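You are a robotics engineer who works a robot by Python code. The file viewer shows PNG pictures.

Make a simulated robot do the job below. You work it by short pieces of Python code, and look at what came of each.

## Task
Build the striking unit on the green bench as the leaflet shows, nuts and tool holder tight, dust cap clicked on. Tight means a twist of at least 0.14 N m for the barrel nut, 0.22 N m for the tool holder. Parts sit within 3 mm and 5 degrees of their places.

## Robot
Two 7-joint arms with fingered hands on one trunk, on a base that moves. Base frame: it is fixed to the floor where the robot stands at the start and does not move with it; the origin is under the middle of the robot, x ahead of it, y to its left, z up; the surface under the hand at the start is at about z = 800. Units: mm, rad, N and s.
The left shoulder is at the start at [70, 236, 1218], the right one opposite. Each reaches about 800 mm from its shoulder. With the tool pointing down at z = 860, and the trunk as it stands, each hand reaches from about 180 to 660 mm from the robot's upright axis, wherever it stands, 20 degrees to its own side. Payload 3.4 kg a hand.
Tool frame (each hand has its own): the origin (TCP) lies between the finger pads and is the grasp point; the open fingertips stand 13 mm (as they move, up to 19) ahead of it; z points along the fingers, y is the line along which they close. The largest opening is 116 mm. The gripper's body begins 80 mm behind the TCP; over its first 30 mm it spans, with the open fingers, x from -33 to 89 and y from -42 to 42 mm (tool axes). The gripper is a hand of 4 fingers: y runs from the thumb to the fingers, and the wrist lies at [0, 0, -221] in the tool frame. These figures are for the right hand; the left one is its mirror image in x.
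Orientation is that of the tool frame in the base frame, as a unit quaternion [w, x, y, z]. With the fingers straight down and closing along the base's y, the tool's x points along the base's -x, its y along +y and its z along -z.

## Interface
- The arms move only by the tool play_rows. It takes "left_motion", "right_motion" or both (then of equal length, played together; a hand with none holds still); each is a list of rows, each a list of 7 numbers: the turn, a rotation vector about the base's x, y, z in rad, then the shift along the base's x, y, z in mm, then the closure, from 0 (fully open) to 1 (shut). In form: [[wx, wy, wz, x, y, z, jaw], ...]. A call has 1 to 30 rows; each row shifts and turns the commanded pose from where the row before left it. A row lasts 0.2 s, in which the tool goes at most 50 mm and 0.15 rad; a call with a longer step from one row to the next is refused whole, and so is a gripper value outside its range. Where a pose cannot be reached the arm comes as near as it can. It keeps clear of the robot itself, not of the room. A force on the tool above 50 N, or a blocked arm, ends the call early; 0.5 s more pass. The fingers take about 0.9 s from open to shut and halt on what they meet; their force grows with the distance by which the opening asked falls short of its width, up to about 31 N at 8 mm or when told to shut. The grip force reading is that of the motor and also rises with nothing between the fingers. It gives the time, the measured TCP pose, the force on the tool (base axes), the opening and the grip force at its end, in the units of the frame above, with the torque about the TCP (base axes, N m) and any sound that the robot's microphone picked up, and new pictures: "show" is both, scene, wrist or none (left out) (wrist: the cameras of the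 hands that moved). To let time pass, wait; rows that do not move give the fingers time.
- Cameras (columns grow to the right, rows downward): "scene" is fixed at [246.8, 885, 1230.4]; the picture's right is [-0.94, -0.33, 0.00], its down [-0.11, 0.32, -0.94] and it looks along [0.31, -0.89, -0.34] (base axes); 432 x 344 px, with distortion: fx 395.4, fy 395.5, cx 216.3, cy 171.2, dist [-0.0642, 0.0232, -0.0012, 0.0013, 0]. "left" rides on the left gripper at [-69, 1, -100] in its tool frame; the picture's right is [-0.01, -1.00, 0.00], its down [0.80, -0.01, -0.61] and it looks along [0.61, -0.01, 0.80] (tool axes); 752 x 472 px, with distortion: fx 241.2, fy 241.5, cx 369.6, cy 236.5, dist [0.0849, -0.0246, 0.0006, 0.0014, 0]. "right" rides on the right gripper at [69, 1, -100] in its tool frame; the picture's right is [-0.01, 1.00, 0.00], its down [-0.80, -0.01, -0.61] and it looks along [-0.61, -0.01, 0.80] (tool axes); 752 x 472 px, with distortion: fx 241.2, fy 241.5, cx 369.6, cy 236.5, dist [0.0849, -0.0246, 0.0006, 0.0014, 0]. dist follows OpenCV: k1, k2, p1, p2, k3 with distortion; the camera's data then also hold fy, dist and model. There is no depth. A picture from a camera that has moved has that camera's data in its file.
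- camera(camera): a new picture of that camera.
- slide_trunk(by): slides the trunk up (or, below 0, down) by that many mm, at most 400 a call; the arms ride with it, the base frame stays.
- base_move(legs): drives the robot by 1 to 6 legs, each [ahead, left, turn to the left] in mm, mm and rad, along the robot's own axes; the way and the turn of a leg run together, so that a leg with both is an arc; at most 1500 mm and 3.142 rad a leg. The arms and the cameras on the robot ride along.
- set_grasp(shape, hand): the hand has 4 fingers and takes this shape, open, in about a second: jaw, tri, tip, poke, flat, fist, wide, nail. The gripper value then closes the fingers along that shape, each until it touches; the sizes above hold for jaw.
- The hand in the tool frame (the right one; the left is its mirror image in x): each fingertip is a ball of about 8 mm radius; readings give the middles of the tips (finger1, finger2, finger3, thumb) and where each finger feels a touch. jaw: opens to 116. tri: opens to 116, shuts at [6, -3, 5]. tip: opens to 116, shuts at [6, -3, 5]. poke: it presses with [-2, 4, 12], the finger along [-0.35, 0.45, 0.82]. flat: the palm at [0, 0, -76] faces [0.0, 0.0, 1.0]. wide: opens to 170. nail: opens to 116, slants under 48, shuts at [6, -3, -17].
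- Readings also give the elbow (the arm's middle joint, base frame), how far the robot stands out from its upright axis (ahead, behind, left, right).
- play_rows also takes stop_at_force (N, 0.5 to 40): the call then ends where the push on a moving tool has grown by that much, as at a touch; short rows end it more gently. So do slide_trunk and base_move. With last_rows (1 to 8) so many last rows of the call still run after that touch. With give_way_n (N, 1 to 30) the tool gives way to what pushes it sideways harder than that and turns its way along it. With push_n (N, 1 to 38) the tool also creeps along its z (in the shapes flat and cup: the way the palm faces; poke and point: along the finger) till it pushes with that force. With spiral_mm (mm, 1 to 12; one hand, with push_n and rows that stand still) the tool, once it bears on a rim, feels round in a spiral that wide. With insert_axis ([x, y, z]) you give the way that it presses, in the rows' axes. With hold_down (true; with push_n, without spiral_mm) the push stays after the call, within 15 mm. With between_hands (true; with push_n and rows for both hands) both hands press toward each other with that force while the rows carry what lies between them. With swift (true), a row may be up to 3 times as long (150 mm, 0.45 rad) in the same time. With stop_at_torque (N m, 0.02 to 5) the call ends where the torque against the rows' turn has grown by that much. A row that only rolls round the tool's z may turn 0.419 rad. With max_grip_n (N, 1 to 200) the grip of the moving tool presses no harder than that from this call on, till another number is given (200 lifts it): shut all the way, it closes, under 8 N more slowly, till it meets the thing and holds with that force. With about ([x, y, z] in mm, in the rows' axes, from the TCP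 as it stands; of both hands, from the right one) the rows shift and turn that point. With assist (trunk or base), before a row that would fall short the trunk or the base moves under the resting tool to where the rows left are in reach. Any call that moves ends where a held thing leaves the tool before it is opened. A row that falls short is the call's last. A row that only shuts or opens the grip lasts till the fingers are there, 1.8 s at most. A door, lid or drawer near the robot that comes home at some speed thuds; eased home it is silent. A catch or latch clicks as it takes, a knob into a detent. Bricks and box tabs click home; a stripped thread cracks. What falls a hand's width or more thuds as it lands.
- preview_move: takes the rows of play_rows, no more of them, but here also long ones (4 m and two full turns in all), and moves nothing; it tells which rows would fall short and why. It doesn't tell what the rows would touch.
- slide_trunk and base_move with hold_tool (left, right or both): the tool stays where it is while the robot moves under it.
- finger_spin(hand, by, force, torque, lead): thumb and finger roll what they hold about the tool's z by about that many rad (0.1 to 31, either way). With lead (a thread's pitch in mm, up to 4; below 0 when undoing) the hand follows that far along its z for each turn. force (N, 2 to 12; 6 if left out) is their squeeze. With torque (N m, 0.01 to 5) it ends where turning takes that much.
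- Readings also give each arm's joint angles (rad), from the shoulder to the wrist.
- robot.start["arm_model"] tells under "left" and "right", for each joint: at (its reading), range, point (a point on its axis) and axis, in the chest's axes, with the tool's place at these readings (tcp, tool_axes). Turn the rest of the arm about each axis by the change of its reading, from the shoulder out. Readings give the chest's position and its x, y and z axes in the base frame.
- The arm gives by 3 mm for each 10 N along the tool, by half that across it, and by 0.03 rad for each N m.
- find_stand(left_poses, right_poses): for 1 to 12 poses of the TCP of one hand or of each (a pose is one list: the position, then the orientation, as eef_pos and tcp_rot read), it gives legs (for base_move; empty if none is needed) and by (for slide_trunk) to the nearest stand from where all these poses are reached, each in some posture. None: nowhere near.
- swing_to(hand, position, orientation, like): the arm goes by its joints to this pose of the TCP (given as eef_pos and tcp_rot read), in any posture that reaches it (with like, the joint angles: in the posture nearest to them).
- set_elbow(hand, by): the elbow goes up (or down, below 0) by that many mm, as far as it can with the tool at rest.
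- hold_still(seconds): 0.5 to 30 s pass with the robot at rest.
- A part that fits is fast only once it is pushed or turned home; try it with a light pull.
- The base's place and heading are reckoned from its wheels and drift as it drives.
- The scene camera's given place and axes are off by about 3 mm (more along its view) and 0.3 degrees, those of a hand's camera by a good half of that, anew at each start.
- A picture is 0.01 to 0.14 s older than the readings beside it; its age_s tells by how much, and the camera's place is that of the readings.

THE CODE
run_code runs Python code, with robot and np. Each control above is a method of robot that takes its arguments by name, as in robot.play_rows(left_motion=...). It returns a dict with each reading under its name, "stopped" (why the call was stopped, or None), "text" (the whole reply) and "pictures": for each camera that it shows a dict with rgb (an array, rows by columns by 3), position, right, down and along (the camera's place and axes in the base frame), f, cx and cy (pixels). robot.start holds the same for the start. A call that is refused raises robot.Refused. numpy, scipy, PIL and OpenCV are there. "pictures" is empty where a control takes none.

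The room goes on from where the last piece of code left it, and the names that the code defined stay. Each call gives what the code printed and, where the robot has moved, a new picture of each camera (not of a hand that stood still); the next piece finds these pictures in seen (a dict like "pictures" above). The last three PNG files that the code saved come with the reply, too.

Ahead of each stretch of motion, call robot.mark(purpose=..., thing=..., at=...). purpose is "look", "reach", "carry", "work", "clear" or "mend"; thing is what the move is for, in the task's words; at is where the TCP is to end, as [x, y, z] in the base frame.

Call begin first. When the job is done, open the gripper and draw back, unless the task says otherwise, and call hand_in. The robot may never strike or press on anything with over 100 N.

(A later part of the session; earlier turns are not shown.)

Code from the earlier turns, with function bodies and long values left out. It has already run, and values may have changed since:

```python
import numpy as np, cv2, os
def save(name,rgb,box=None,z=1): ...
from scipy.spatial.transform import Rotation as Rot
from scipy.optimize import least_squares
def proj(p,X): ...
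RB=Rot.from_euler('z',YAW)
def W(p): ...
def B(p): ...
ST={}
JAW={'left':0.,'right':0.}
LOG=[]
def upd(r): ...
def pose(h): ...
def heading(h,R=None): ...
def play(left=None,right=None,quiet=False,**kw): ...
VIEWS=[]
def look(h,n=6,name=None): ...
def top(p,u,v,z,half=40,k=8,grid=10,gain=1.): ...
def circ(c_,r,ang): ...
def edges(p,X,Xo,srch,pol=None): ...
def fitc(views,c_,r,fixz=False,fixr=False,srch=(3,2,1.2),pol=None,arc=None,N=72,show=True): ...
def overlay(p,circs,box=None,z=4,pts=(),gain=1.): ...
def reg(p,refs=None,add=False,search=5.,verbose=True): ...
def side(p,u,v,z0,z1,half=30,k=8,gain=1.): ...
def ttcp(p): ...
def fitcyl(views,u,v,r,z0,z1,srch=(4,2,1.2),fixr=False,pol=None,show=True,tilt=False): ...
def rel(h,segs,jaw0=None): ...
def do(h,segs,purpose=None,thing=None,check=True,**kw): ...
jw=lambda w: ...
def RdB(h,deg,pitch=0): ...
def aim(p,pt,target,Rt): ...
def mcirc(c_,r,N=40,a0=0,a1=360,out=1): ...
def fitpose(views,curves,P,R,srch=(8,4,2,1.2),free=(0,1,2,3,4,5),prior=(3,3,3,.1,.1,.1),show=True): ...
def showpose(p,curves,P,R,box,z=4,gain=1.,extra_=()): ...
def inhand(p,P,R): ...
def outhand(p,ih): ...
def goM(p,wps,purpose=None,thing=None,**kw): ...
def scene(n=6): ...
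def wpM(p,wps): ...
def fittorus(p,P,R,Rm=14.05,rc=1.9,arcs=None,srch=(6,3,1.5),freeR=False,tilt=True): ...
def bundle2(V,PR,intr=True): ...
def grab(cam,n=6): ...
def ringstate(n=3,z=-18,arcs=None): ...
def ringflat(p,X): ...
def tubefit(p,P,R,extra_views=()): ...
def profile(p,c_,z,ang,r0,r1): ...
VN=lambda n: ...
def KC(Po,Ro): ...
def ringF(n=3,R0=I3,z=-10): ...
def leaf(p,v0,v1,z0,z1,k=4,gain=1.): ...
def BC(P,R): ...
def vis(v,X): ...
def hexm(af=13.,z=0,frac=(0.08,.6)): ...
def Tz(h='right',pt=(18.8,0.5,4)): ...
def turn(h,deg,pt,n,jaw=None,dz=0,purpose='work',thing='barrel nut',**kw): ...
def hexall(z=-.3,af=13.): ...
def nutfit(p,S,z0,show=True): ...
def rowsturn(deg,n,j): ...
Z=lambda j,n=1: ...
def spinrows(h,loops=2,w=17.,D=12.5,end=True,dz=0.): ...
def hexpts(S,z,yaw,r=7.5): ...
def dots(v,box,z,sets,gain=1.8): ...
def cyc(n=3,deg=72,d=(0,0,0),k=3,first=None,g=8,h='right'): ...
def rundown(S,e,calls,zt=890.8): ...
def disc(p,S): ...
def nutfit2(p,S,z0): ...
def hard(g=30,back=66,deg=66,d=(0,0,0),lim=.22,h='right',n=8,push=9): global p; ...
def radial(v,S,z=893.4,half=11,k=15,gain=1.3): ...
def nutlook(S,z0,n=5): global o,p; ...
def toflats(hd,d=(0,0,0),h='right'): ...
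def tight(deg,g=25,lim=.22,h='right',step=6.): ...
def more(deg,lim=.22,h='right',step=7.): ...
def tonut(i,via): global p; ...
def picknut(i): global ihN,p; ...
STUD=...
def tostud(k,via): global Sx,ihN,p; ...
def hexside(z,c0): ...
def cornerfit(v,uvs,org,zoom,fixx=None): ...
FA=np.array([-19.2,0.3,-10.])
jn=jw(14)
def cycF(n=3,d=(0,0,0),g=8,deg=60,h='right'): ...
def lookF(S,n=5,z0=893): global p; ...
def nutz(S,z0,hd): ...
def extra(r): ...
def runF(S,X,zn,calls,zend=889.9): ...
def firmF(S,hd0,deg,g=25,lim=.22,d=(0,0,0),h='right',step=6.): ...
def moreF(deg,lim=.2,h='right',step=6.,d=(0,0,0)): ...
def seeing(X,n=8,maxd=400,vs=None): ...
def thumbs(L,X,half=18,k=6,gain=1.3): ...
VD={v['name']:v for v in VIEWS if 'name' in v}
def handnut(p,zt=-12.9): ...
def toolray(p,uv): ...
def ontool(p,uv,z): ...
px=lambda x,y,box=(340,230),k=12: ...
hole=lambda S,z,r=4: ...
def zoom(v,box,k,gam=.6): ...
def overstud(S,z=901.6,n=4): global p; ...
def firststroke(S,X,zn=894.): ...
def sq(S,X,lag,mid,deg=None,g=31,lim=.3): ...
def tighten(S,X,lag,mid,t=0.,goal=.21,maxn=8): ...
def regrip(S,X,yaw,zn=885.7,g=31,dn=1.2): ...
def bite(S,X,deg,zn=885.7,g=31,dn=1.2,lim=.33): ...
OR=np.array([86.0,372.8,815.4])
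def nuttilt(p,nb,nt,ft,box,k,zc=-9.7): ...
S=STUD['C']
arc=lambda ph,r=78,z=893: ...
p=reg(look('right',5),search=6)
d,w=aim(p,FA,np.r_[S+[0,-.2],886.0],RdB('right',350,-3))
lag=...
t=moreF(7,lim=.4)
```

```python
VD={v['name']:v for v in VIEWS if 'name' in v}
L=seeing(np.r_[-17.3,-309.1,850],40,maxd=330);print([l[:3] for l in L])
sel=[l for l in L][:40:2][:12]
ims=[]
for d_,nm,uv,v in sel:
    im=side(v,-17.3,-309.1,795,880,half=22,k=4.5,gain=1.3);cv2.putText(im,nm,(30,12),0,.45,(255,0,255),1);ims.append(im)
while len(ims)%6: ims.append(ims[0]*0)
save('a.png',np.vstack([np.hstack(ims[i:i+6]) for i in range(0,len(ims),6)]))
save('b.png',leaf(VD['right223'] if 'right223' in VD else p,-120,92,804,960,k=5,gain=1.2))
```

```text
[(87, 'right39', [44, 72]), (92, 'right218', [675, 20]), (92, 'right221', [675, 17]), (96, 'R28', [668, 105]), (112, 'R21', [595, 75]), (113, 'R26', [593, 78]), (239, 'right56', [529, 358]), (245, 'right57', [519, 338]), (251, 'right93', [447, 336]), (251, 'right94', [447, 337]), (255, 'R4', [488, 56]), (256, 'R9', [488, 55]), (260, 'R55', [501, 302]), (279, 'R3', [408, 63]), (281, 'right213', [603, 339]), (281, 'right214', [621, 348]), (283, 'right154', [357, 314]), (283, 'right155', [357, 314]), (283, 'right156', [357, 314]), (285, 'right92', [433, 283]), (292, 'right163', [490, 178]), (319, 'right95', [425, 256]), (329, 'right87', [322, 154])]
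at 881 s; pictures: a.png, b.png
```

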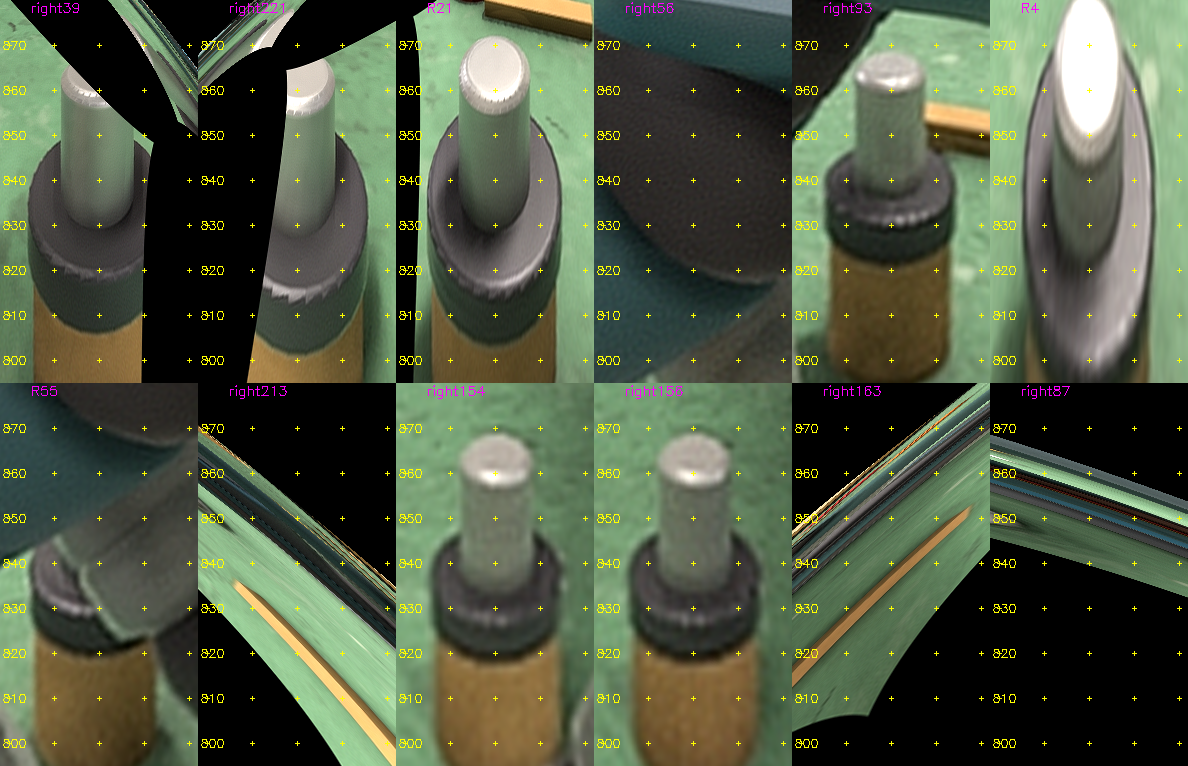

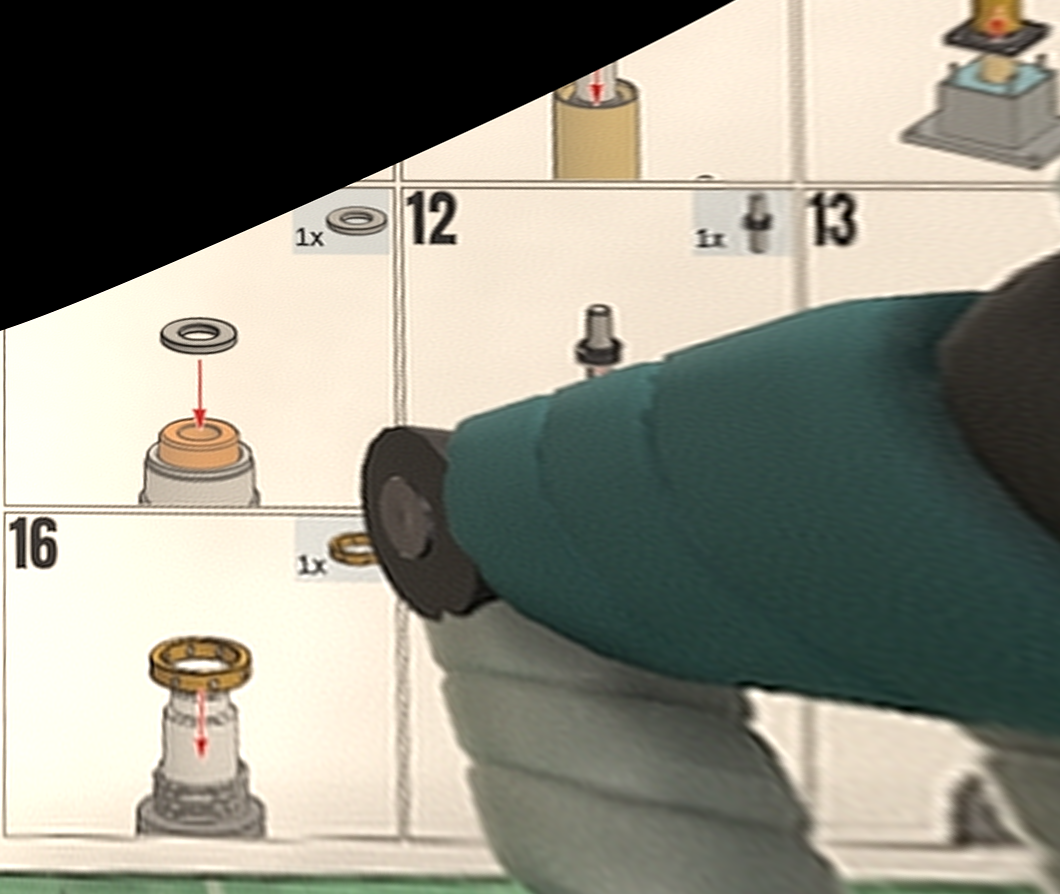

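```python
robot.mark(purpose='clear',thing='barrel nut',at=pose('right')[0].tolist())
play(right=Z(jn,2),max_grip_n=15,quiet=True)
p=reg(look('right',3),search=4,verbose=False);P,R=ttcp(p)
AN=np.array([-17.3,-309.1]);RA=RdB('right',270,0)
wps=[(P+[-4,5,16],R,jn),(P+[-10,12,75],RdB('right',303,-2),jw(30)),([-45,35,990],RdB('right',297,0)),([-15,-70,990],RdB('right',287,0)),([-10,-190,935],RdB('right',278,0)),([AN[0],AN[1]-19,900],RA)]
r=goM(p,wps,'reach','anvil',pk=dict(step=38,smooth=12))
if r and not r['stopped']:
    upd(robot.set_grasp(shape='jaw',hand='right'));JAW['right']=0
    p=reg(look('right',5),search=7);print(ttcp(p)[0]);save('a.png',p['rgb'])
```

```text
right B [ -21.29 -328.79  895.4 ] head -91.0 z [-0.005, 0.004, -1.0] w 29.5 g 0.1 F [ 1.12 -0.02  0.1 ] T [0.023, -0.017, 0.02] 
   q [1.368, 1.611, -2.18, 2.215, -2.122, 0.946, -2.34] elbow [-206.12 -481.49 1303.3 ] t 887.4 stop: None
right252 reg n 660 corr [ 1.5   3.21 -0.85] [-2.18 -0.8  -2.42] med 0.25
[ -18.26 -327.34  896.77]
at 888 s; pictures: scene, right, a.png
```

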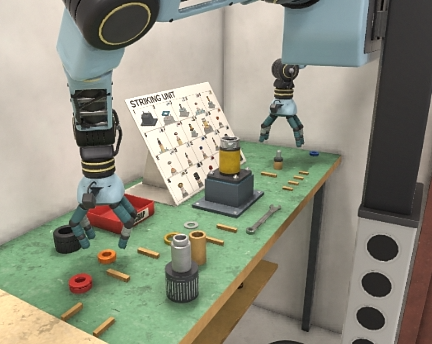

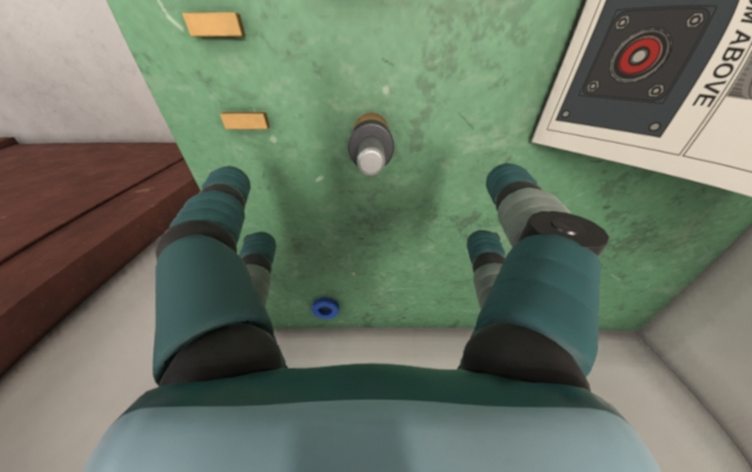

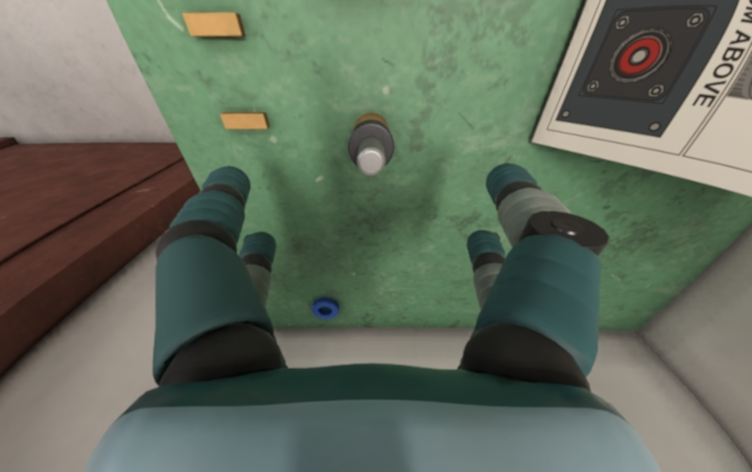

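```python
p_anv=p
pl=reg(look('left',5),search=4);x=fitc([pl],OR,9,srch=(2,1.5,1.2),fixz=True)
OR[:2]=.5*(OR[:2]+x[:2]);RL=RdB('left',-60,0)
d,w=aim(pl,np.zeros(3),[OR[0],OR[1],818.0],RL);print(d)
r=do('left',[(d,w,jw(36),5),((0,0,0),None,None,1)],'reach','orange ring')
pl=reg(look('left',5),search=4);P,R=ttcp(pl);print(P,ST['left_fingertips']);x=fitc([pl],OR,9,srch=(2,1.5,1.2),fixz=True);print('ring in hand',R.inv().apply(x[:3]-P))
```

```text
left253 reg n 1072 corr [ 0.97 -1.22  0.93] [-1.36  1.95 -1.38] med 0.21
c [ 86.05 372.96 815.4 ] dia 18.31 n 72 med 0.18
[  0.7    2.97 -31.95]
left B [ 83.67 374.72 816.3 ] head -60.1 z [0.0, 0.0, -1.0] w 35.4 g 0.1 F [-0.39 -0.06 -0.6 ] T [-0.046, -0.028, 0.03] 
   q [1.131, 1.121, -1.977, 1.681, -1.941, 0.812, 1.272] elbow [ -92.46  498.23 1254.7 ] t 889.8 stop: None
left254 reg n 865 corr [-0.1  -1.48  0.34] [ 3.1   1.25 -1.25] med 0.24
[ 85.36 372.62 818.55] [[-19.1, 25.7, 4.2], [19.3, 24.6, 5.2], [19.4, -24.4, 5.5], [-19.2, -26.0, 4.6]]
c [ 86.04 373.07 815.4 ] dia 18.18 n 72 med 0.11
ring in hand [-0.06 -0.81  3.15]
at 890 s; pictures: scene, left
```

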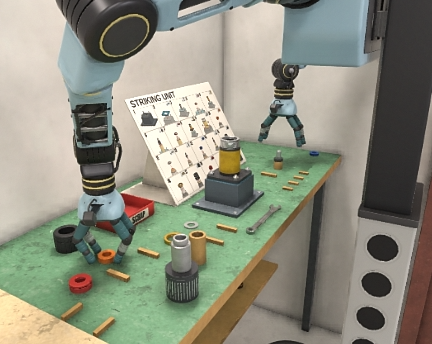

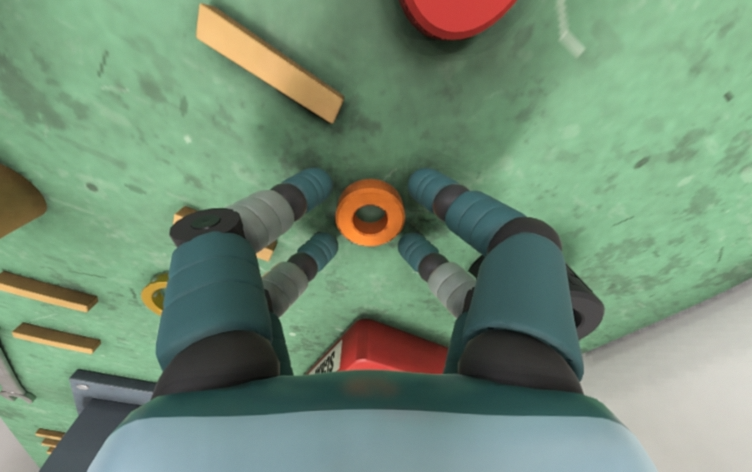

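```python
r=do('left',[((.6,.4,-1.7),None,None,1),((0,0,0),None,None,1)],'reach','orange ring')
r=play(left=Z(1.,3),max_grip_n=8);print(ST['left_fingertips'])
r=do('left',[((0,0,12),None,None,3),((0,0,0),None,None,1)],'carry','orange ring');print(ST['left_fingertips'])
pl=reg(look('left',5),search=4);P,R=ttcp(pl)
RING=[(mcirc((0,0,0),9.1),None),(mcirc((0,0,0),17.3,a0=-130,a1=10),None)]
Pn,Rn=fitpose([pl],RING,P+R.apply([0,0,1.5]),Rot.identity(),srch=(3,2,1.2),free=(0,1,3,4));print('in hand',inhand(pl,Pn,Rn)[0])
save('a.png',showpose(pl,RING,Pn,Rn,(300,150,440,280),7))
```

```text
left B [ 84.97 374.22 815.9 ] head -60.1 z [0.0, 0.0, -1.0] w 35.5 g 0.0 F [-0.97  0.35 -0.5 ] T [-0.008, -0.011, -0.02] 
   q [1.127, 1.115, -1.977, 1.672, -1.937, 0.81, 1.269] elbow [ -90.33  496.96 1253.1 ] t 890.3 stop: None
left B [ 85.06 374.23 815.6 ] head -60.2 z [0.0, 0.0, -1.0] w 14.2 g 7.7 F [ 0.58  0.19 -0.4 ] T [0.02, 0.003, 0.01] 
   q [1.127, 1.115, -1.977, 1.672, -1.937, 0.808, 1.269] elbow [ -91.91  498.63 1255.2 ] t 892.1 stop: None
  > left_touch: [[-14.1, 10.0, 3.8], [15.2, 11.6, 3.5], [13.9, -10.0, 4.6], [-15.3, -10.5, 4.2]]
[[-19.0, 12.7, 3.5], [18.8, 14.8, 3.5], [18.6, -14.7, 3.9], [-18.6, -13.2, 4.1]]
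left B [ 85.28 374.17 826.8 ] head -60.2 z [0.0, 0.0, -1.0] w 14.2 g 8.1 F [-0.32 -1.17  0.7 ] T [-0.005, 0.03, -0.02] 
   q [1.147, 1.141, -1.967, 1.709, -1.936, 0.838, 1.267] elbow [ -96.59  504.35 1257.1 ] t 893.2 stop: None
  > left_touch: [[-14.5, 10.1, 4.0], [15.5, 10.7, 4.2], [14.4, -9.8, 3.6], [-14.9, -10.1, 3.8]]
[[-19.0, 12.7, 3.5], [18.8, 14.8, 3.5], [18.6, -14.7, 3.9], [-18.6, -13.2, 4.1]]
left255 reg n 914 corr [ 0.91 -0.52 -1.03] [-0.67  1.5   0.92] med 0.22
pose [ 86.78 372.5  826.78] rot deg [ 0.23 -0.37 -0.  ] n 83 med 0.18
in hand [0.31 0.12 1.5 ]
box (300, 150, 440, 280) z 7
at 893 s; pictures: scene, left, a.png
```

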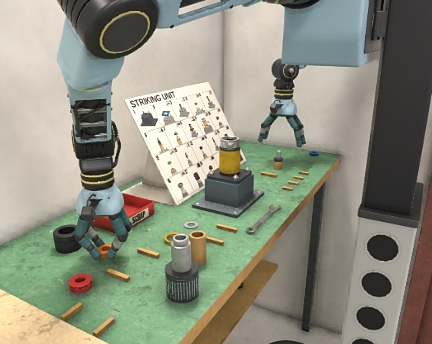

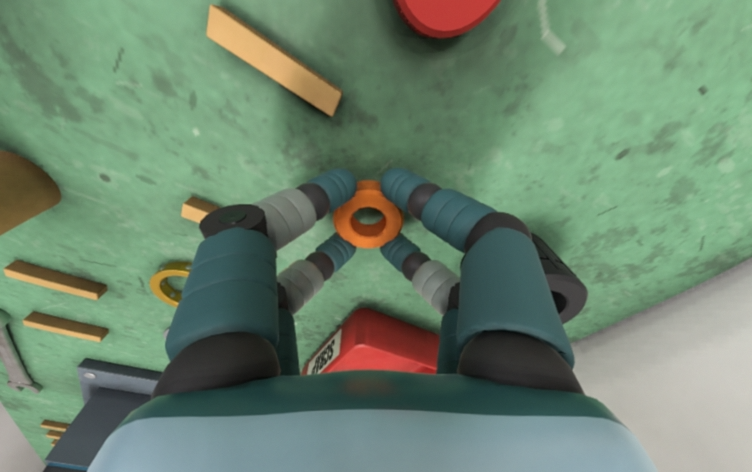

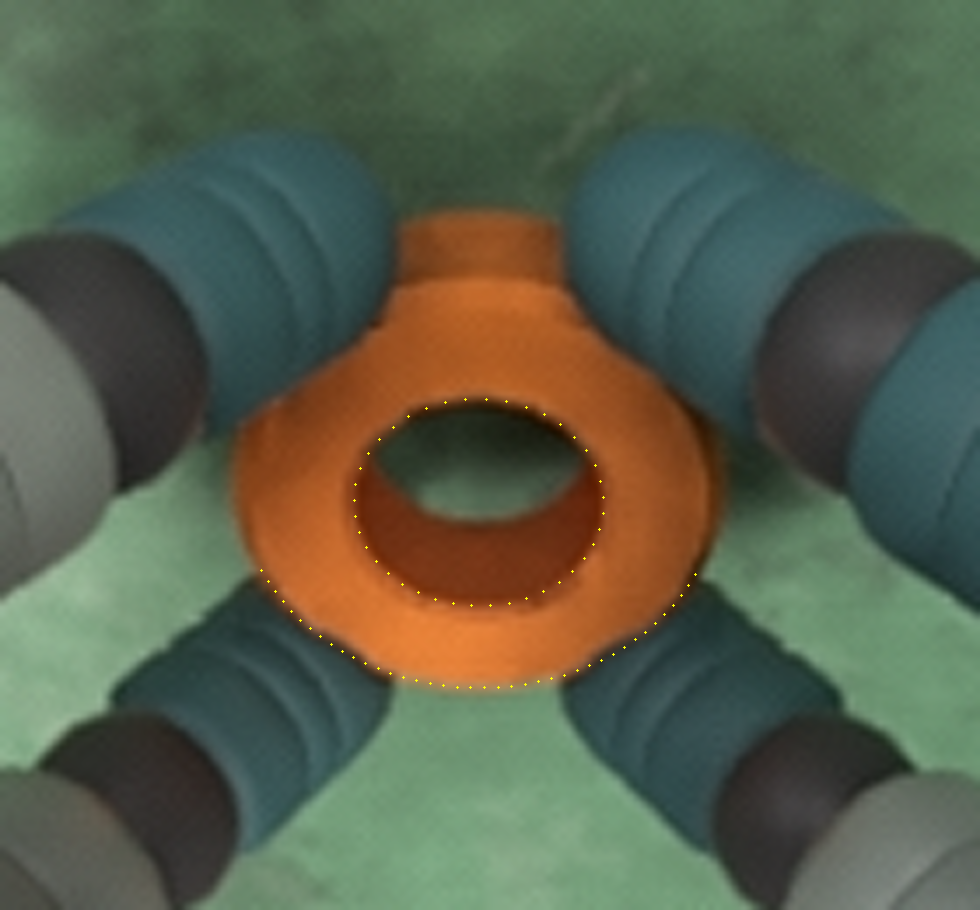

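```python
ih=inhand(pl,Pn,Rn);BA=np.array([4.,0.])
wps=[(P+[-2,-12,40],None),([40,160,965],None),([10,50,1006],None),([BA[0],BA[1],1004],RL)]
r=goM(pl,wps,'carry','orange ring',pk=dict(step=30,smooth=18))
pl=reg(look('left',6),search=7);P,R=ttcp(pl);print(P,ST['left_fingertips'])
Pn,Rn=fitpose([pl],RING,*outhand(pl,ih),srch=(3,2,1.2),free=(0,1,3,4));print('in hand',inhand(pl,Pn,Rn)[0])
save('a.png',overlay(pl,[(4,0,975.5,22.5),(4,0,975.5,18.5),(4,0,955,27)],(290,110,450,280),6))
```

```text
left B [   3.34    1.25 1000.  ] head -60.2 z [0.003, 0.001, -1.0] w 14.3 g 7.7 F [ 0.69 -0.5  -0.1 ] T [0.038, 0.016, -0.01] 
   q [1.323, 0.241, -1.714, 2.026, -1.881, 1.497, 2.335] elbow [  46.35  301.54 1255.4 ] t 897.6 stop: None
  > left_touch: [[-14.1, 9.0, 4.2], [14.9, 10.1, 4.4], [15.3, -11.5, 4.0], [-13.8, -10.0, 4.1]]
left256 reg n 385 corr [ 1.52  0.8  -0.95] [-0.75  1.01 -1.82] med 0.27
[   5.54    2.05 1001.67] [[-19.0, 12.7, 3.5], [18.8, 14.8, 3.5], [18.6, -14.7, 3.9], [-18.9, -11.2, 2.9]]
pose [   5.96    1.69 1000.17] rot deg [ 0.68  0.24 -0.01] n 82 med 0.23
in hand [ 0.52 -0.19  1.5 ]
box (290, 110, 450, 280) z 6
at 898 s; pictures: scene, left, a.png
```

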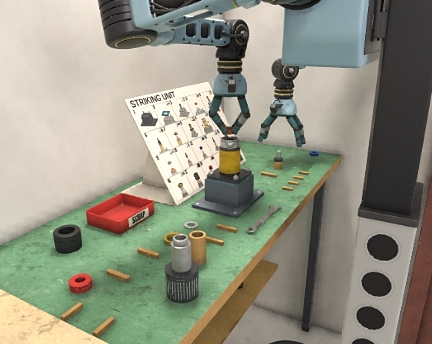

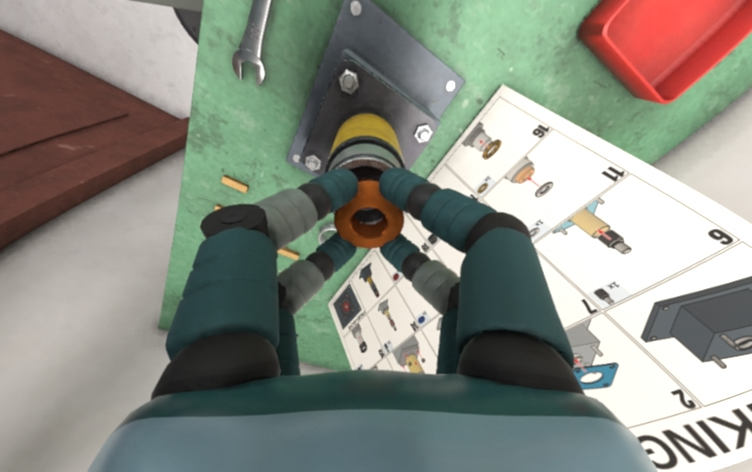

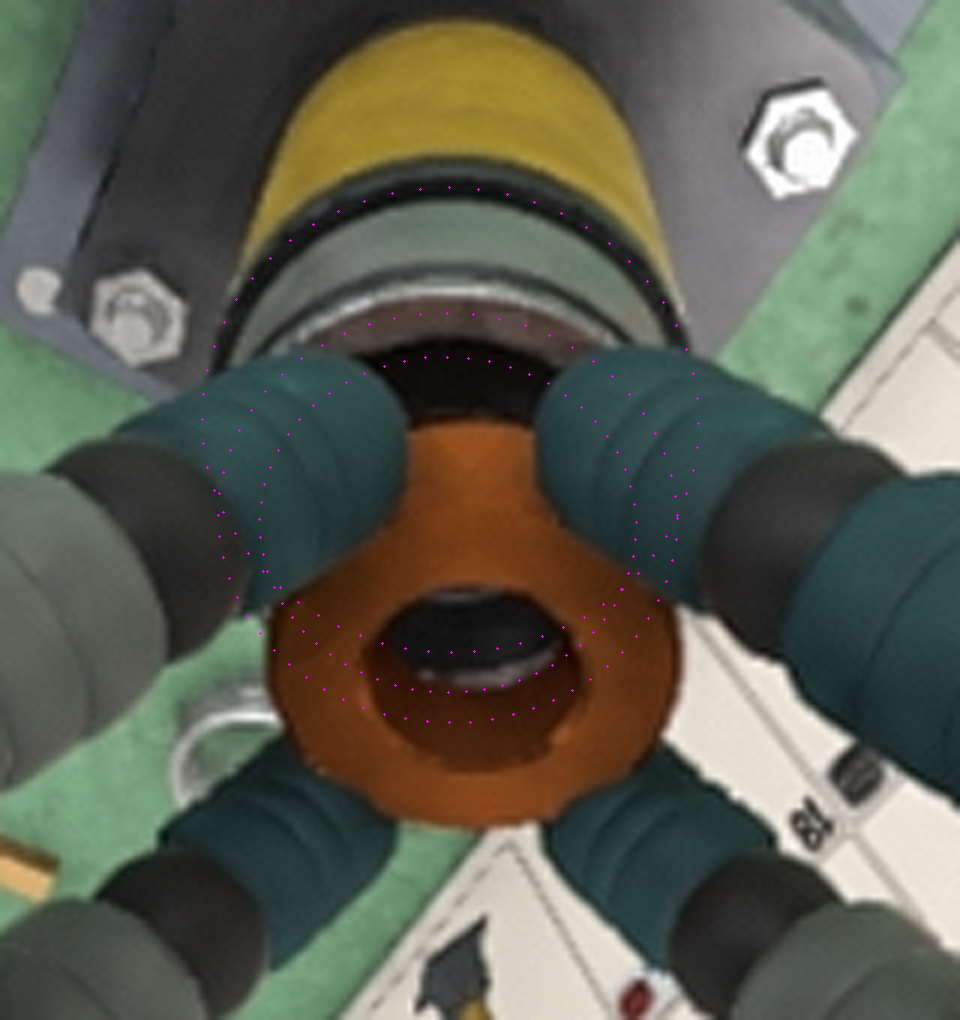

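```python
idx={id(v):i for i,v in enumerate(VIEWS)}
L=[l for l in seeing(np.r_[4,0,975],60,maxd=420) if B(l[3]['position'])[2]>1000 and idx[id(l[3])]>=94];print([l[:3] for l in L])
save('a.png',thumbs(L[:15],(4,0,975.5),half=36,k=3.3 if False else 3))
```

```text
[(30, 'right136', [539, 57]), (37, 'right119', [144, 111]), (37, 'right125', [648, 135]), (38, 'right137', [104, 137]), (39, 'right111', [650, 126]), (39, 'right131', [76, 142]), (39, 'right140', [650, 85]), (39, 'right150', [112, 130]), (40, 'right132', [77, 153]), (40, 'right149', [105, 137]), (42, 'right110', [620, 110]), (42, 'right117', [622, 128]), (48, 'right108', [656, 29]), (109, 'right100', [369, 224]), (111, 'right102', [369, 224]), (116, 'right98', [369, 232]), (145, 'left256', [364, 199]), (175, 'right96', [370, 172])]
at 898 s; pictures: a.png
```

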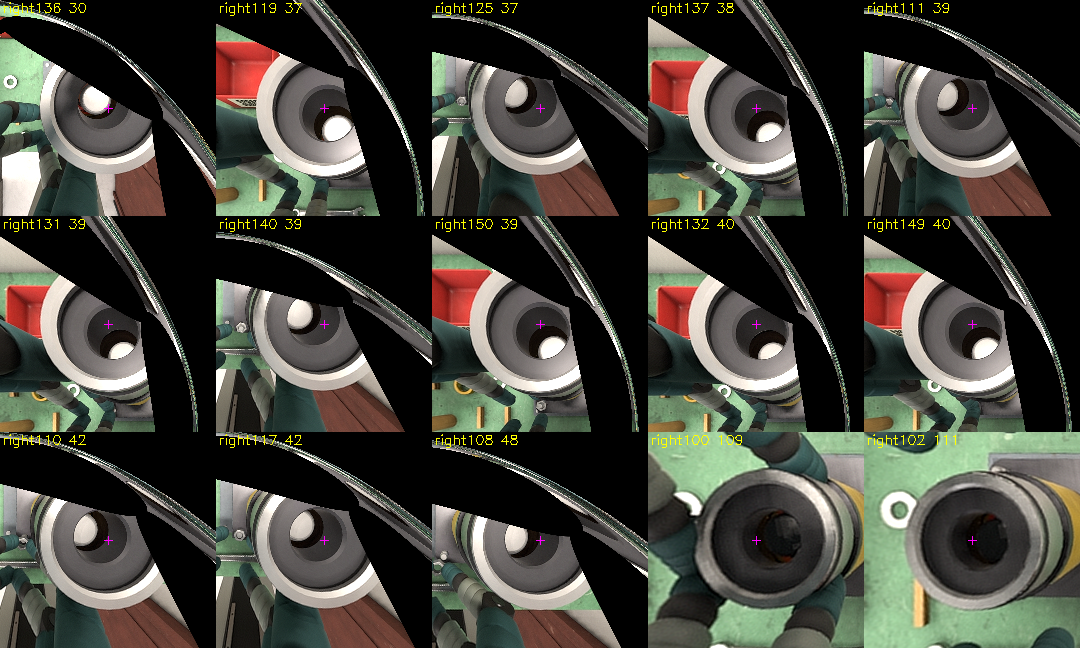

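```python
VD={v['name']:v for v in VIEWS if 'name' in v}
vs=[VD[n] for n in('right119','right131','right150','right110','right117','right108')]
save('a.png',np.hstack([top(VD['right150'],4,0,975.5,half=32,k=9),top(VD['right110'],4,0,975.5,half=32,k=9)]))
save('b.png',np.hstack([top(VD['right102'],4,0,975.5,half=32,k=9,gain=1.5),top(pl,4,0,975.5,half=32,k=9,gain=1.8)]))
```

```text
at 898 s; pictures: a.png, b.png
```

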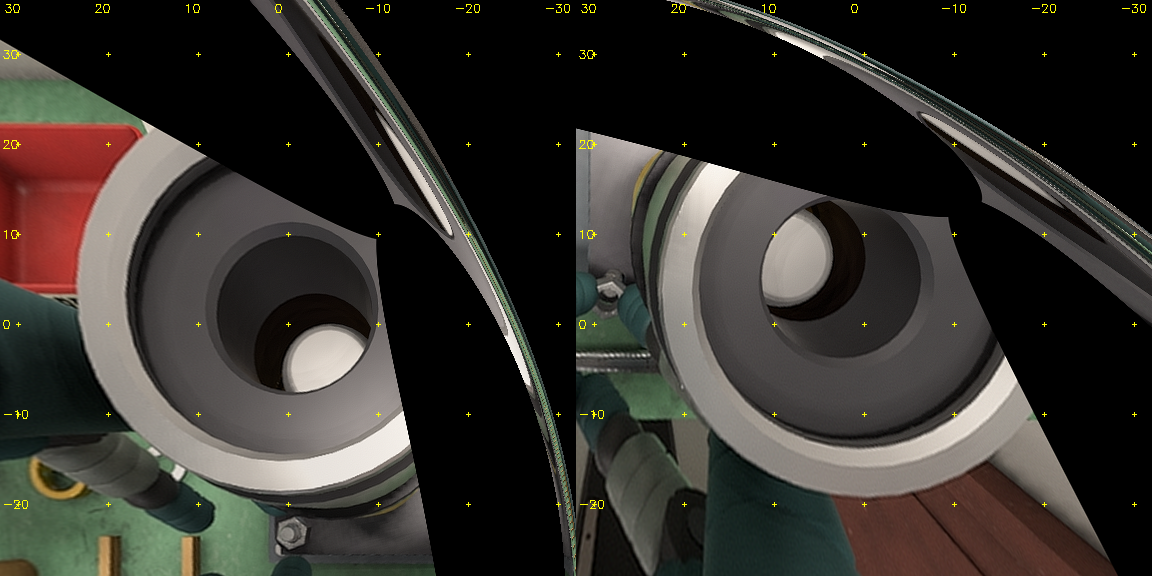

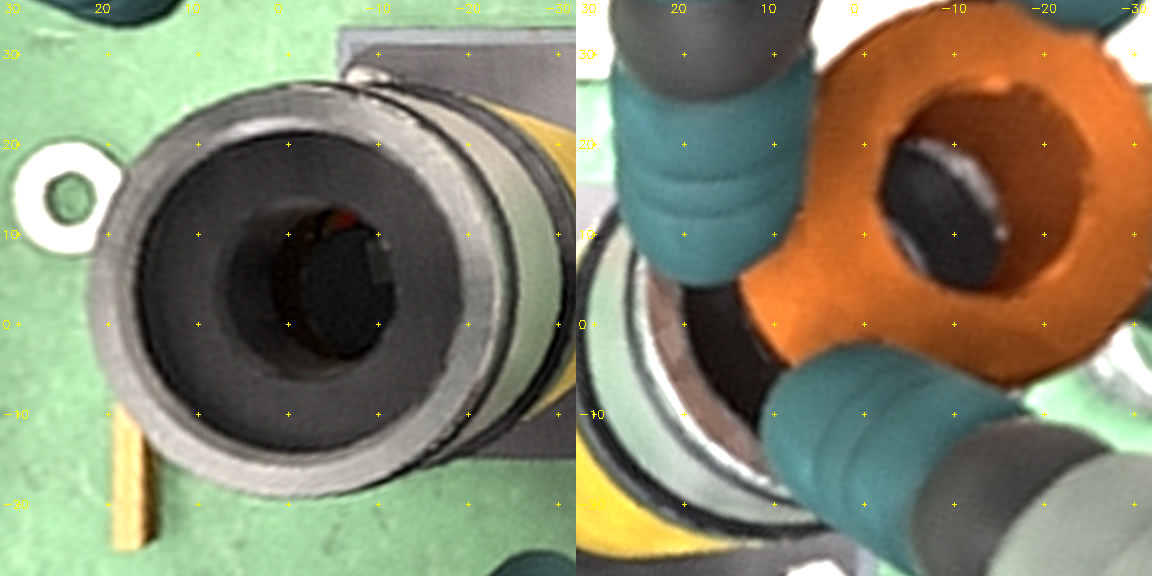

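```python
def circpts(v,x,ang):
    return proj(v,W(circ(x,x[3],ang)))
def fitc2(views,c_,r,arcs,free=(0,1,2,3),srch=(6,3,1.5),pol=None,show=True,N=40):
    """arcs: per view list of (a0,a1) in bench degrees"""
    x=np.r_[c_,r].astype(float);free=list(free)
    for sr in srch:
        E=[]
        for v,al in zip(views,arcs):
            for a0,a1 in al:
                ang=np.radians(np.linspace(a0,a1,N));uv=circpts(v,x,ang);k=(uv[:,0]>12)&(uv[:,0]<740)&(uv[:,1]>12)&(uv[:,1]<460);ang=ang[k]
                if len(ang)<3: continue
                e,n,ok=edges(v,circ(x,x[3],ang),circ(x,x[3]+.5,ang),sr,pol);E.append((v,ang[ok],e[ok],n[ok]))
        def f(y):
            z=x.copy();z[free]=y;return np.concatenate([((circpts(v,z,an)-e)*n).sum(1) for v,an,e,n in E if len(an)])
        rr=least_squares(f,x[free],loss='cauchy',f_scale=.5);x[free]=rr.x
    if show: print('c',x[:3].round(2),'dia %.2f'%(2*x[3]),'n',len(rr.fun),'med %.2f'%np.median(np.abs(rr.fun)))
    return x
for n in ('right150','right110','right102'): print(n,B(VD[n]['position']))
print(B(pl['position']))
x=fitc2([VD['right150'],VD['right110'],VD['right102']],(4,0.5,974.5),23.3,[[(50,150)],[(150,230)],[(20,160)]],srch=(8,4,2))
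x=fitc2([VD['right102']],(4,0,974.5),23.3,[[(0,180)]],free=(0,1,3),srch=(4,2))
# the ring holes of the housing and nuts tell how well this view is placed
for k in 'BCD':
    st=fitc([pl],np.r_[STUD[k],893.4],3.2,fixz=True,fixr=True,srch=(1.5,1),show=False);print(k,st[:2]-STUD[k])
x=fitcyl([pl],4,0,27,895,945,fixr=False)
```

```text
right150 [ -20.84  -11.96 1003.2 ]
right110 [  16.99   25.38 1006.36]
right102 [  12.46  -57.49 1070.07]
[ -29.49   62.06 1102.04]
c [  3.59   0.47 976.19] dia 44.21 n 120 med 0.44
c [  3.54   0.37 974.5 ] dia 45.89 n 40 med 0.23
B [-0.01 -0.22]
C [-0.22  0.44]
D [-0.04 -0.68]
axis [4.12 0.25] dia 55.18 tilt deg [0. 0.] n 30 med 0.10
at 898 s; pictures: none, as the robot has not moved
```

```python
BA=np.array([3.7,.5]);ih=inhand(pl,Pn,Rot.identity())
d=np.r_[BA,975.8+2.2+12.4]-Pn;print(d)
r=do('left',[(d,None,None,4),((0,0,0),None,None,1)],'carry','orange ring')
pl=reg(look('left',6),search=4);P,R=ttcp(pl)
Pn,Rn=fitpose([pl],RING,*outhand(pl,ih),srch=(3,2,1.2),free=(0,1,3,4));print('in hand',inhand(pl,Pn,Rn)[0],'off',BA-Pn[:2])
save('a.png',overlay(pl,[(*BA,975.8,22.3),(*BA,975.8,19.3),(*BA,955,27)],(290,120,450,280),6,gain=1.4))
```

```text
[-2.26 -1.19 -9.77]
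left B [  1.22   1.21 993.  ] head -60.1 z [0.0, 0.0, -1.0] w 14.3 g 7.4 F [ 0.55 -0.92  0.1 ] T [0.043, -0.013, 0.0] 
   q [1.311, 0.236, -1.728, 2.018, -1.899, 1.487, 2.339] elbow [  44.1   304.82 1248.2 ] t 898.8 stop: None
  > left_touch: [[-13.9, 9.0, 4.1], [15.0, 10.0, 4.2], [15.4, -10.7, 3.2], [-13.4, -9.8, 4.8]]
left257 reg n 378 corr [ 0.44 -1.41 -0.36] [0.03 2.09 0.35] med 0.28
pose [  3.84   1.03 992.92] rot deg [0.89 0.57 0.03] n 79 med 0.21
in hand [ 0.57 -0.2   1.5 ] off [-0.14 -0.53]
box (290, 120, 450, 280) z 6
at 899 s; pictures: scene, left, a.png
```

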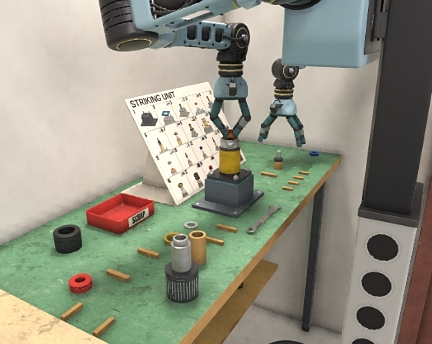

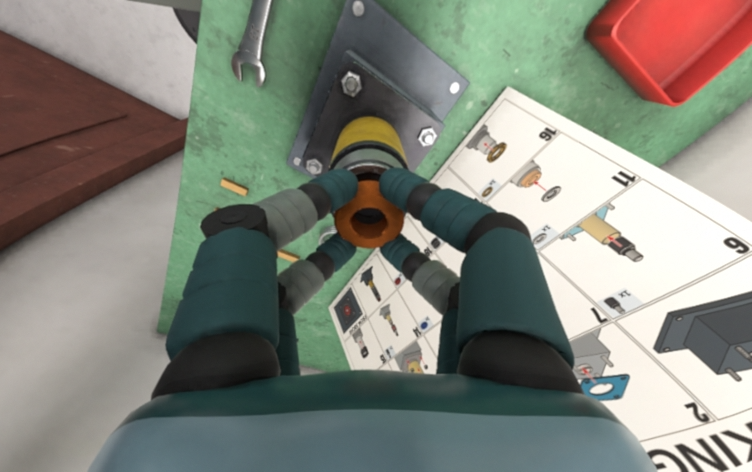

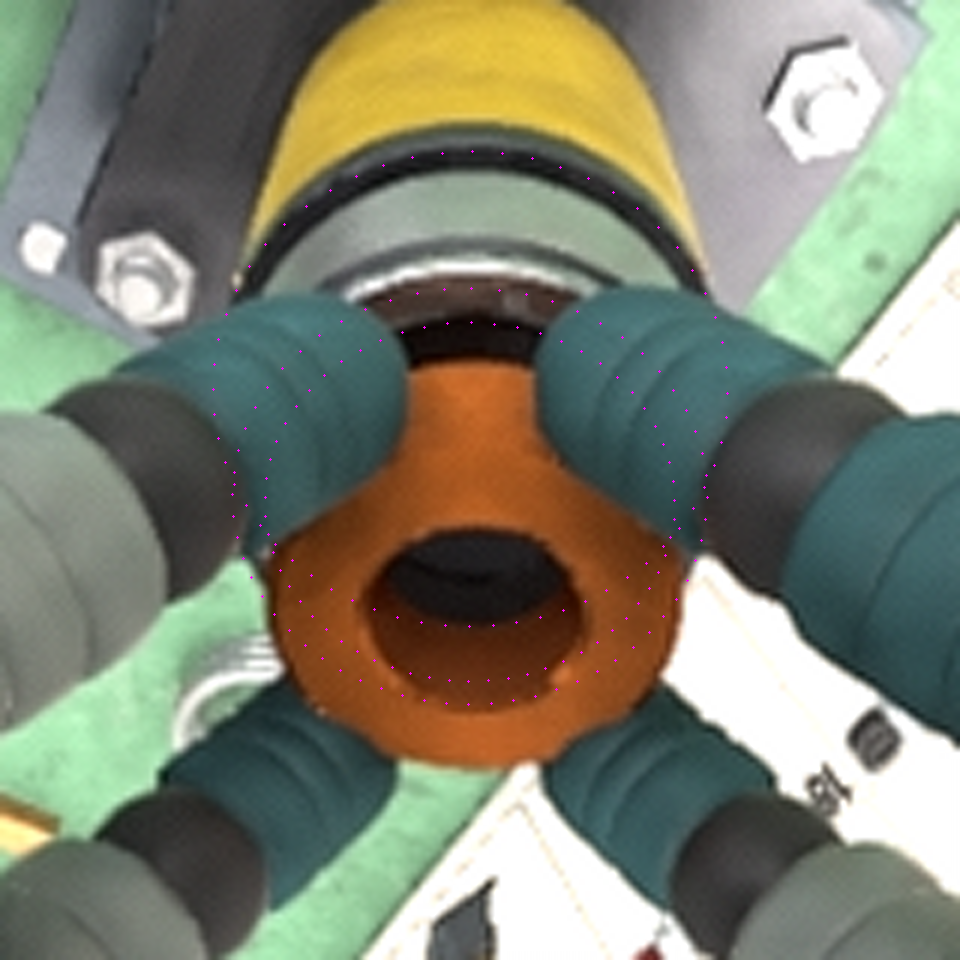

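```python
rows=rel('left',[((-.2,-.4,-3.2),None,None,2)])+Z(1.,8)
robot.mark(purpose='carry',thing='orange ring',at=(pose('left')[0]+[0,0,-7]).tolist())
r=play(left=rows,push_n=4)
pl=reg(look('left',6),search=4);P,R=ttcp(pl);print(P,ST['left_fingertips'])
Pn,Rn=fitpose([pl],RING,*outhand(pl,ih),srch=(3,2,1.2),free=(0,1,3,4));print('in hand',inhand(pl,Pn,Rn)[0],'off',BA-Pn[:2])
save('a.png',overlay(pl,[(*BA,975.8,22.3),(*BA,975.8,19.3),(*BA,985,9.1)],(290,130,450,280),6,gain=1.4))
```

```text
left B [  0.05   0.31 985.  ] head -60.2 z [0.001, 0.002, -1.0] w 4.9 g 8.2 F [ 0.19 -0.58  0.  ] T [-0.01, 0.059, 0.0] 
   q [1.299, 0.232, -1.744, 2.007, -1.916, 1.475, 2.335] elbow [  42.55  301.23 1244.1 ] t 901.5 stop: None
  > left_touch: [[-16.2, 2.7, 2.3], -, [17.3, -4.8, 0.4], [-16.5, -7.0, 1.7]]
left258 reg n 433 corr [ 2.03 -1.16 -0.66] [-0.39  0.12  0.87] med 0.27
[  2.89   0.83 986.17] [[-19.0, 5.2, 3.1], [18.4, 3.5, 1.2], [19.0, -4.8, 2.0], [-20.4, -5.8, 2.4]]
pose [  2.5    2.06 984.67] rot deg [-11.67  -8.19   0.84] n 53 med 0.58
in hand [-1.26 -0.27  1.5 ] off [ 1.2  -1.56]
box (290, 130, 450, 280) z 6
at 901 s; pictures: scene, left, a.png
```

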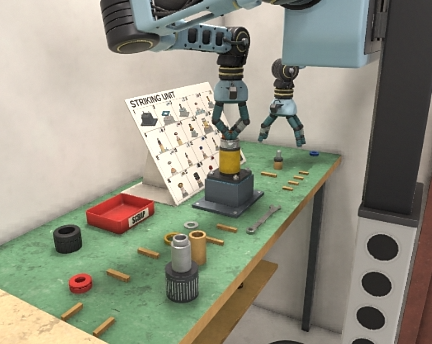

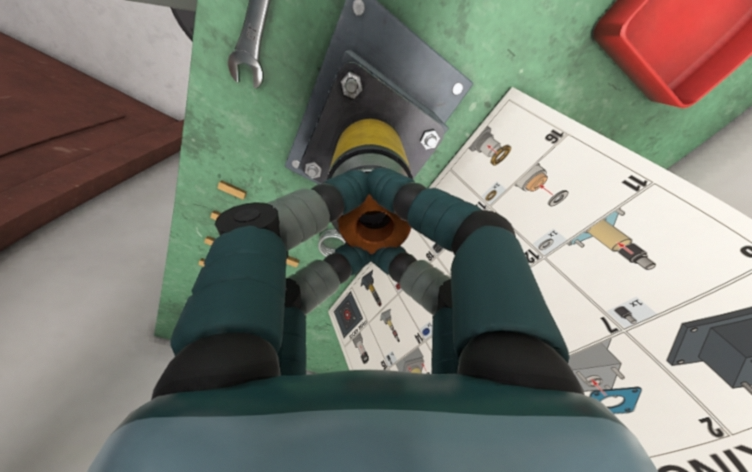

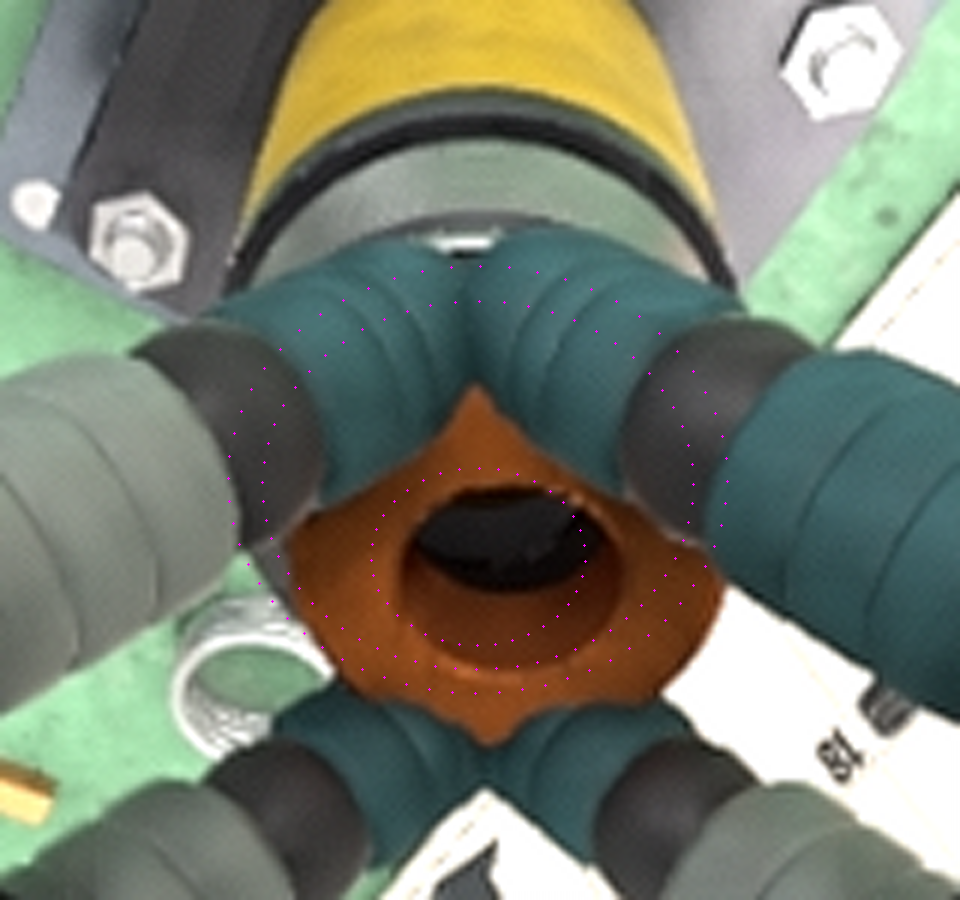

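```python
rows=[[0,0,0,0,0,0,jw(9)],[0,0,0,*map(float,RB.apply([.4,-.15,.3])),jw(13)],[0,0,0,*map(float,RB.apply([.4,-.15,.3])),jw(16.5)],[0,0,0,0,0,0,jw(19.5)]]+Z(jw(19.5),2)
robot.mark(purpose='mend',thing='orange ring',at=pose('left')[0].tolist())
r=play(left=rows)
pl=reg(look('left',6),search=4);P,R=ttcp(pl);print(P,ST['left_fingertips'])
save('a.png',overlay(pl,[(*BA,975.8,22.3),(*BA,975.8,19.3),(*BA,985,9.1)],(290,130,450,280),6,gain=1.4))
```

```text
left B [  0.6    1.92 984.5 ] head -60.2 z [0.0, 0.0, -1.0] w 20.6 g 0.1 F [ 0.37 -1.66  0.4 ] T [-0.054, -0.039, 0.03] 
   q [1.297, 0.236, -1.744, 2.007, -1.916, 1.471, 2.332] elbow [  42.55  301.23 1244.1 ] t 903.5 stop: None
left259 reg n 381 corr [ 1.67  1.08 -0.9 ] [-1.26  1.6  -1.77] med 0.29
[  3.9    1.36 985.76] [[-18.7, 17.9, 3.9], [19.1, 19.5, 4.7], [19.6, -18.5, 5.7], [-19.7, -17.7, 5.5]]
box (290, 130, 450, 280) z 6
at 904 s; pictures: scene, left, a.png
```

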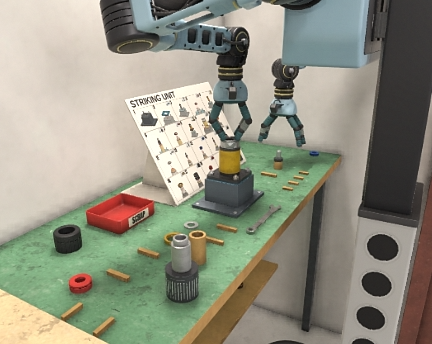

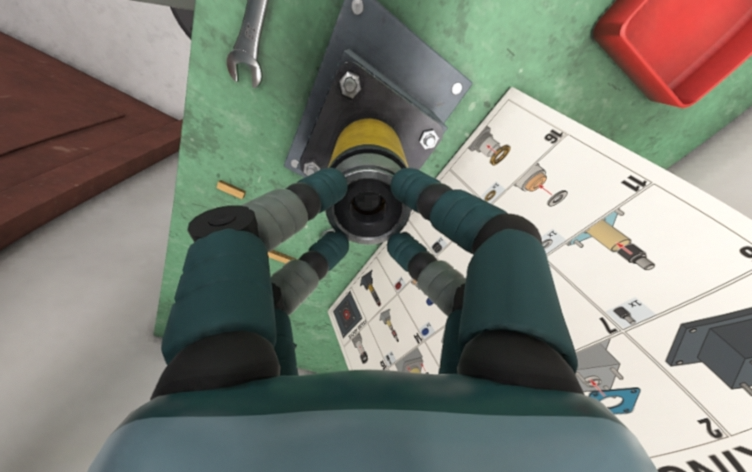

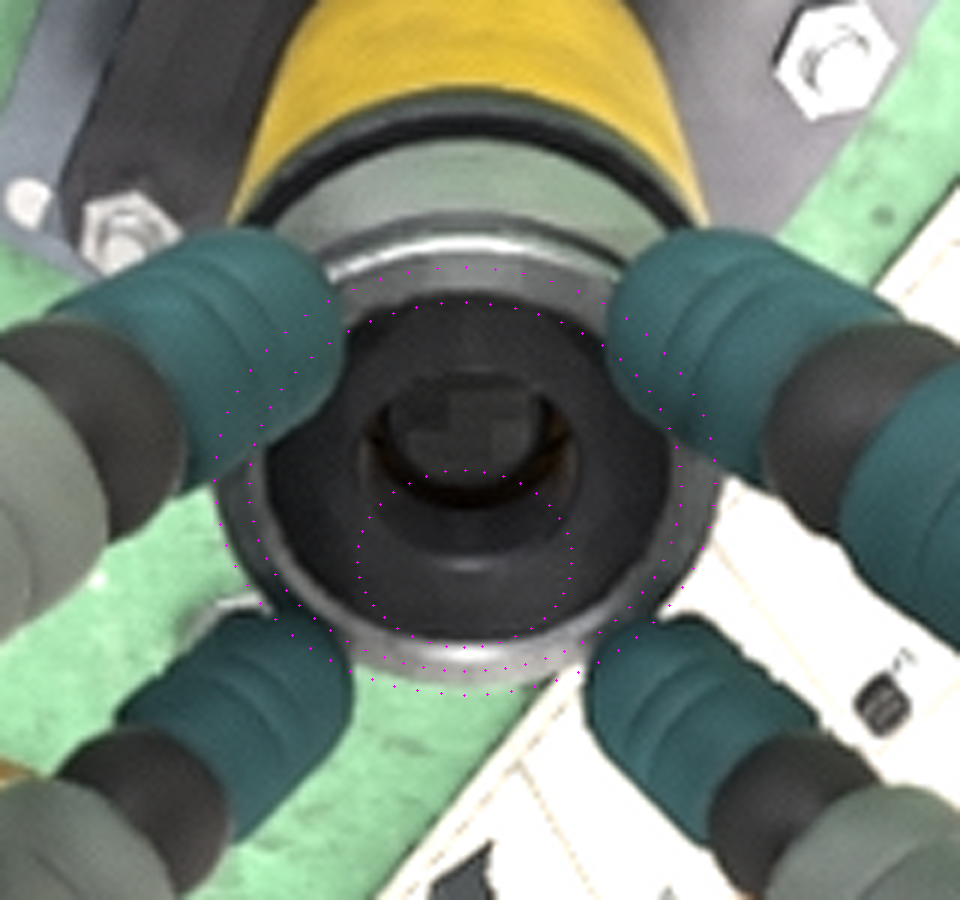

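```python
print(LOG[-1][-900:])
s=scene(8);save('s.png',cv2.resize(s['rgb'].astype(np.uint8),None,fx=3,fy=3,interpolation=cv2.INTER_CUBIC))
pl=look('left',4);p=look('right',4);save('l.png',pl['rgb'],z=1.6);save('r.png',p['rgb'],z=1.6)
```

```text
0.236, -1.744, 2.007, -1.916, 1.471, 2.332]
left_elbow: [627.0, 256.6, 1244.1]
right_eef_pos: [464.6, -353.8, 896.3]
right_tcp_rot: [-0.003, 0.767, 0.642, 0.0]
right_wrist_force: [0.0, 0.3, 0.1]
right_mean force: [0.08, 0.15, -0.23]
right_wrist_torque: [-0.01, -0.01, 0.02]
right_width: 114.9
right_grasp_force: 0.0
right_shape: jaw
right_fingertips: [[19.2, 65.8, 4.6], [-18.8, 65.4, 3.8], [-18.8, -65.8, 5.3], [18.1, -66.0, 3.6]]
right_joint angles: [1.372, 1.614, -2.176, 2.224, -2.121, 0.955, -2.34]
right_elbow: [254.2, -474.6, 1303.1]
left joints allow a turn about the tool's z of: [5.411, -0.698]
trunk travel left (down, up): [-832.0, 108.0]
robot x, y, heading: [256.5, 44.1, -0.157]
stands out: [400.0, 263.0, 331.0, 577.0]
chest position: [260.7, 38.5, 1324.1]
chest axes: [[0.9874, -0.1583, -0.0019], [0.1583, 0.9874, 0.0015], [0.0016, -0.0018, 1.0]]
stops so far: 1, the hardest at 60 N
at 908 s; pictures: s.png, l.png, r.png
```

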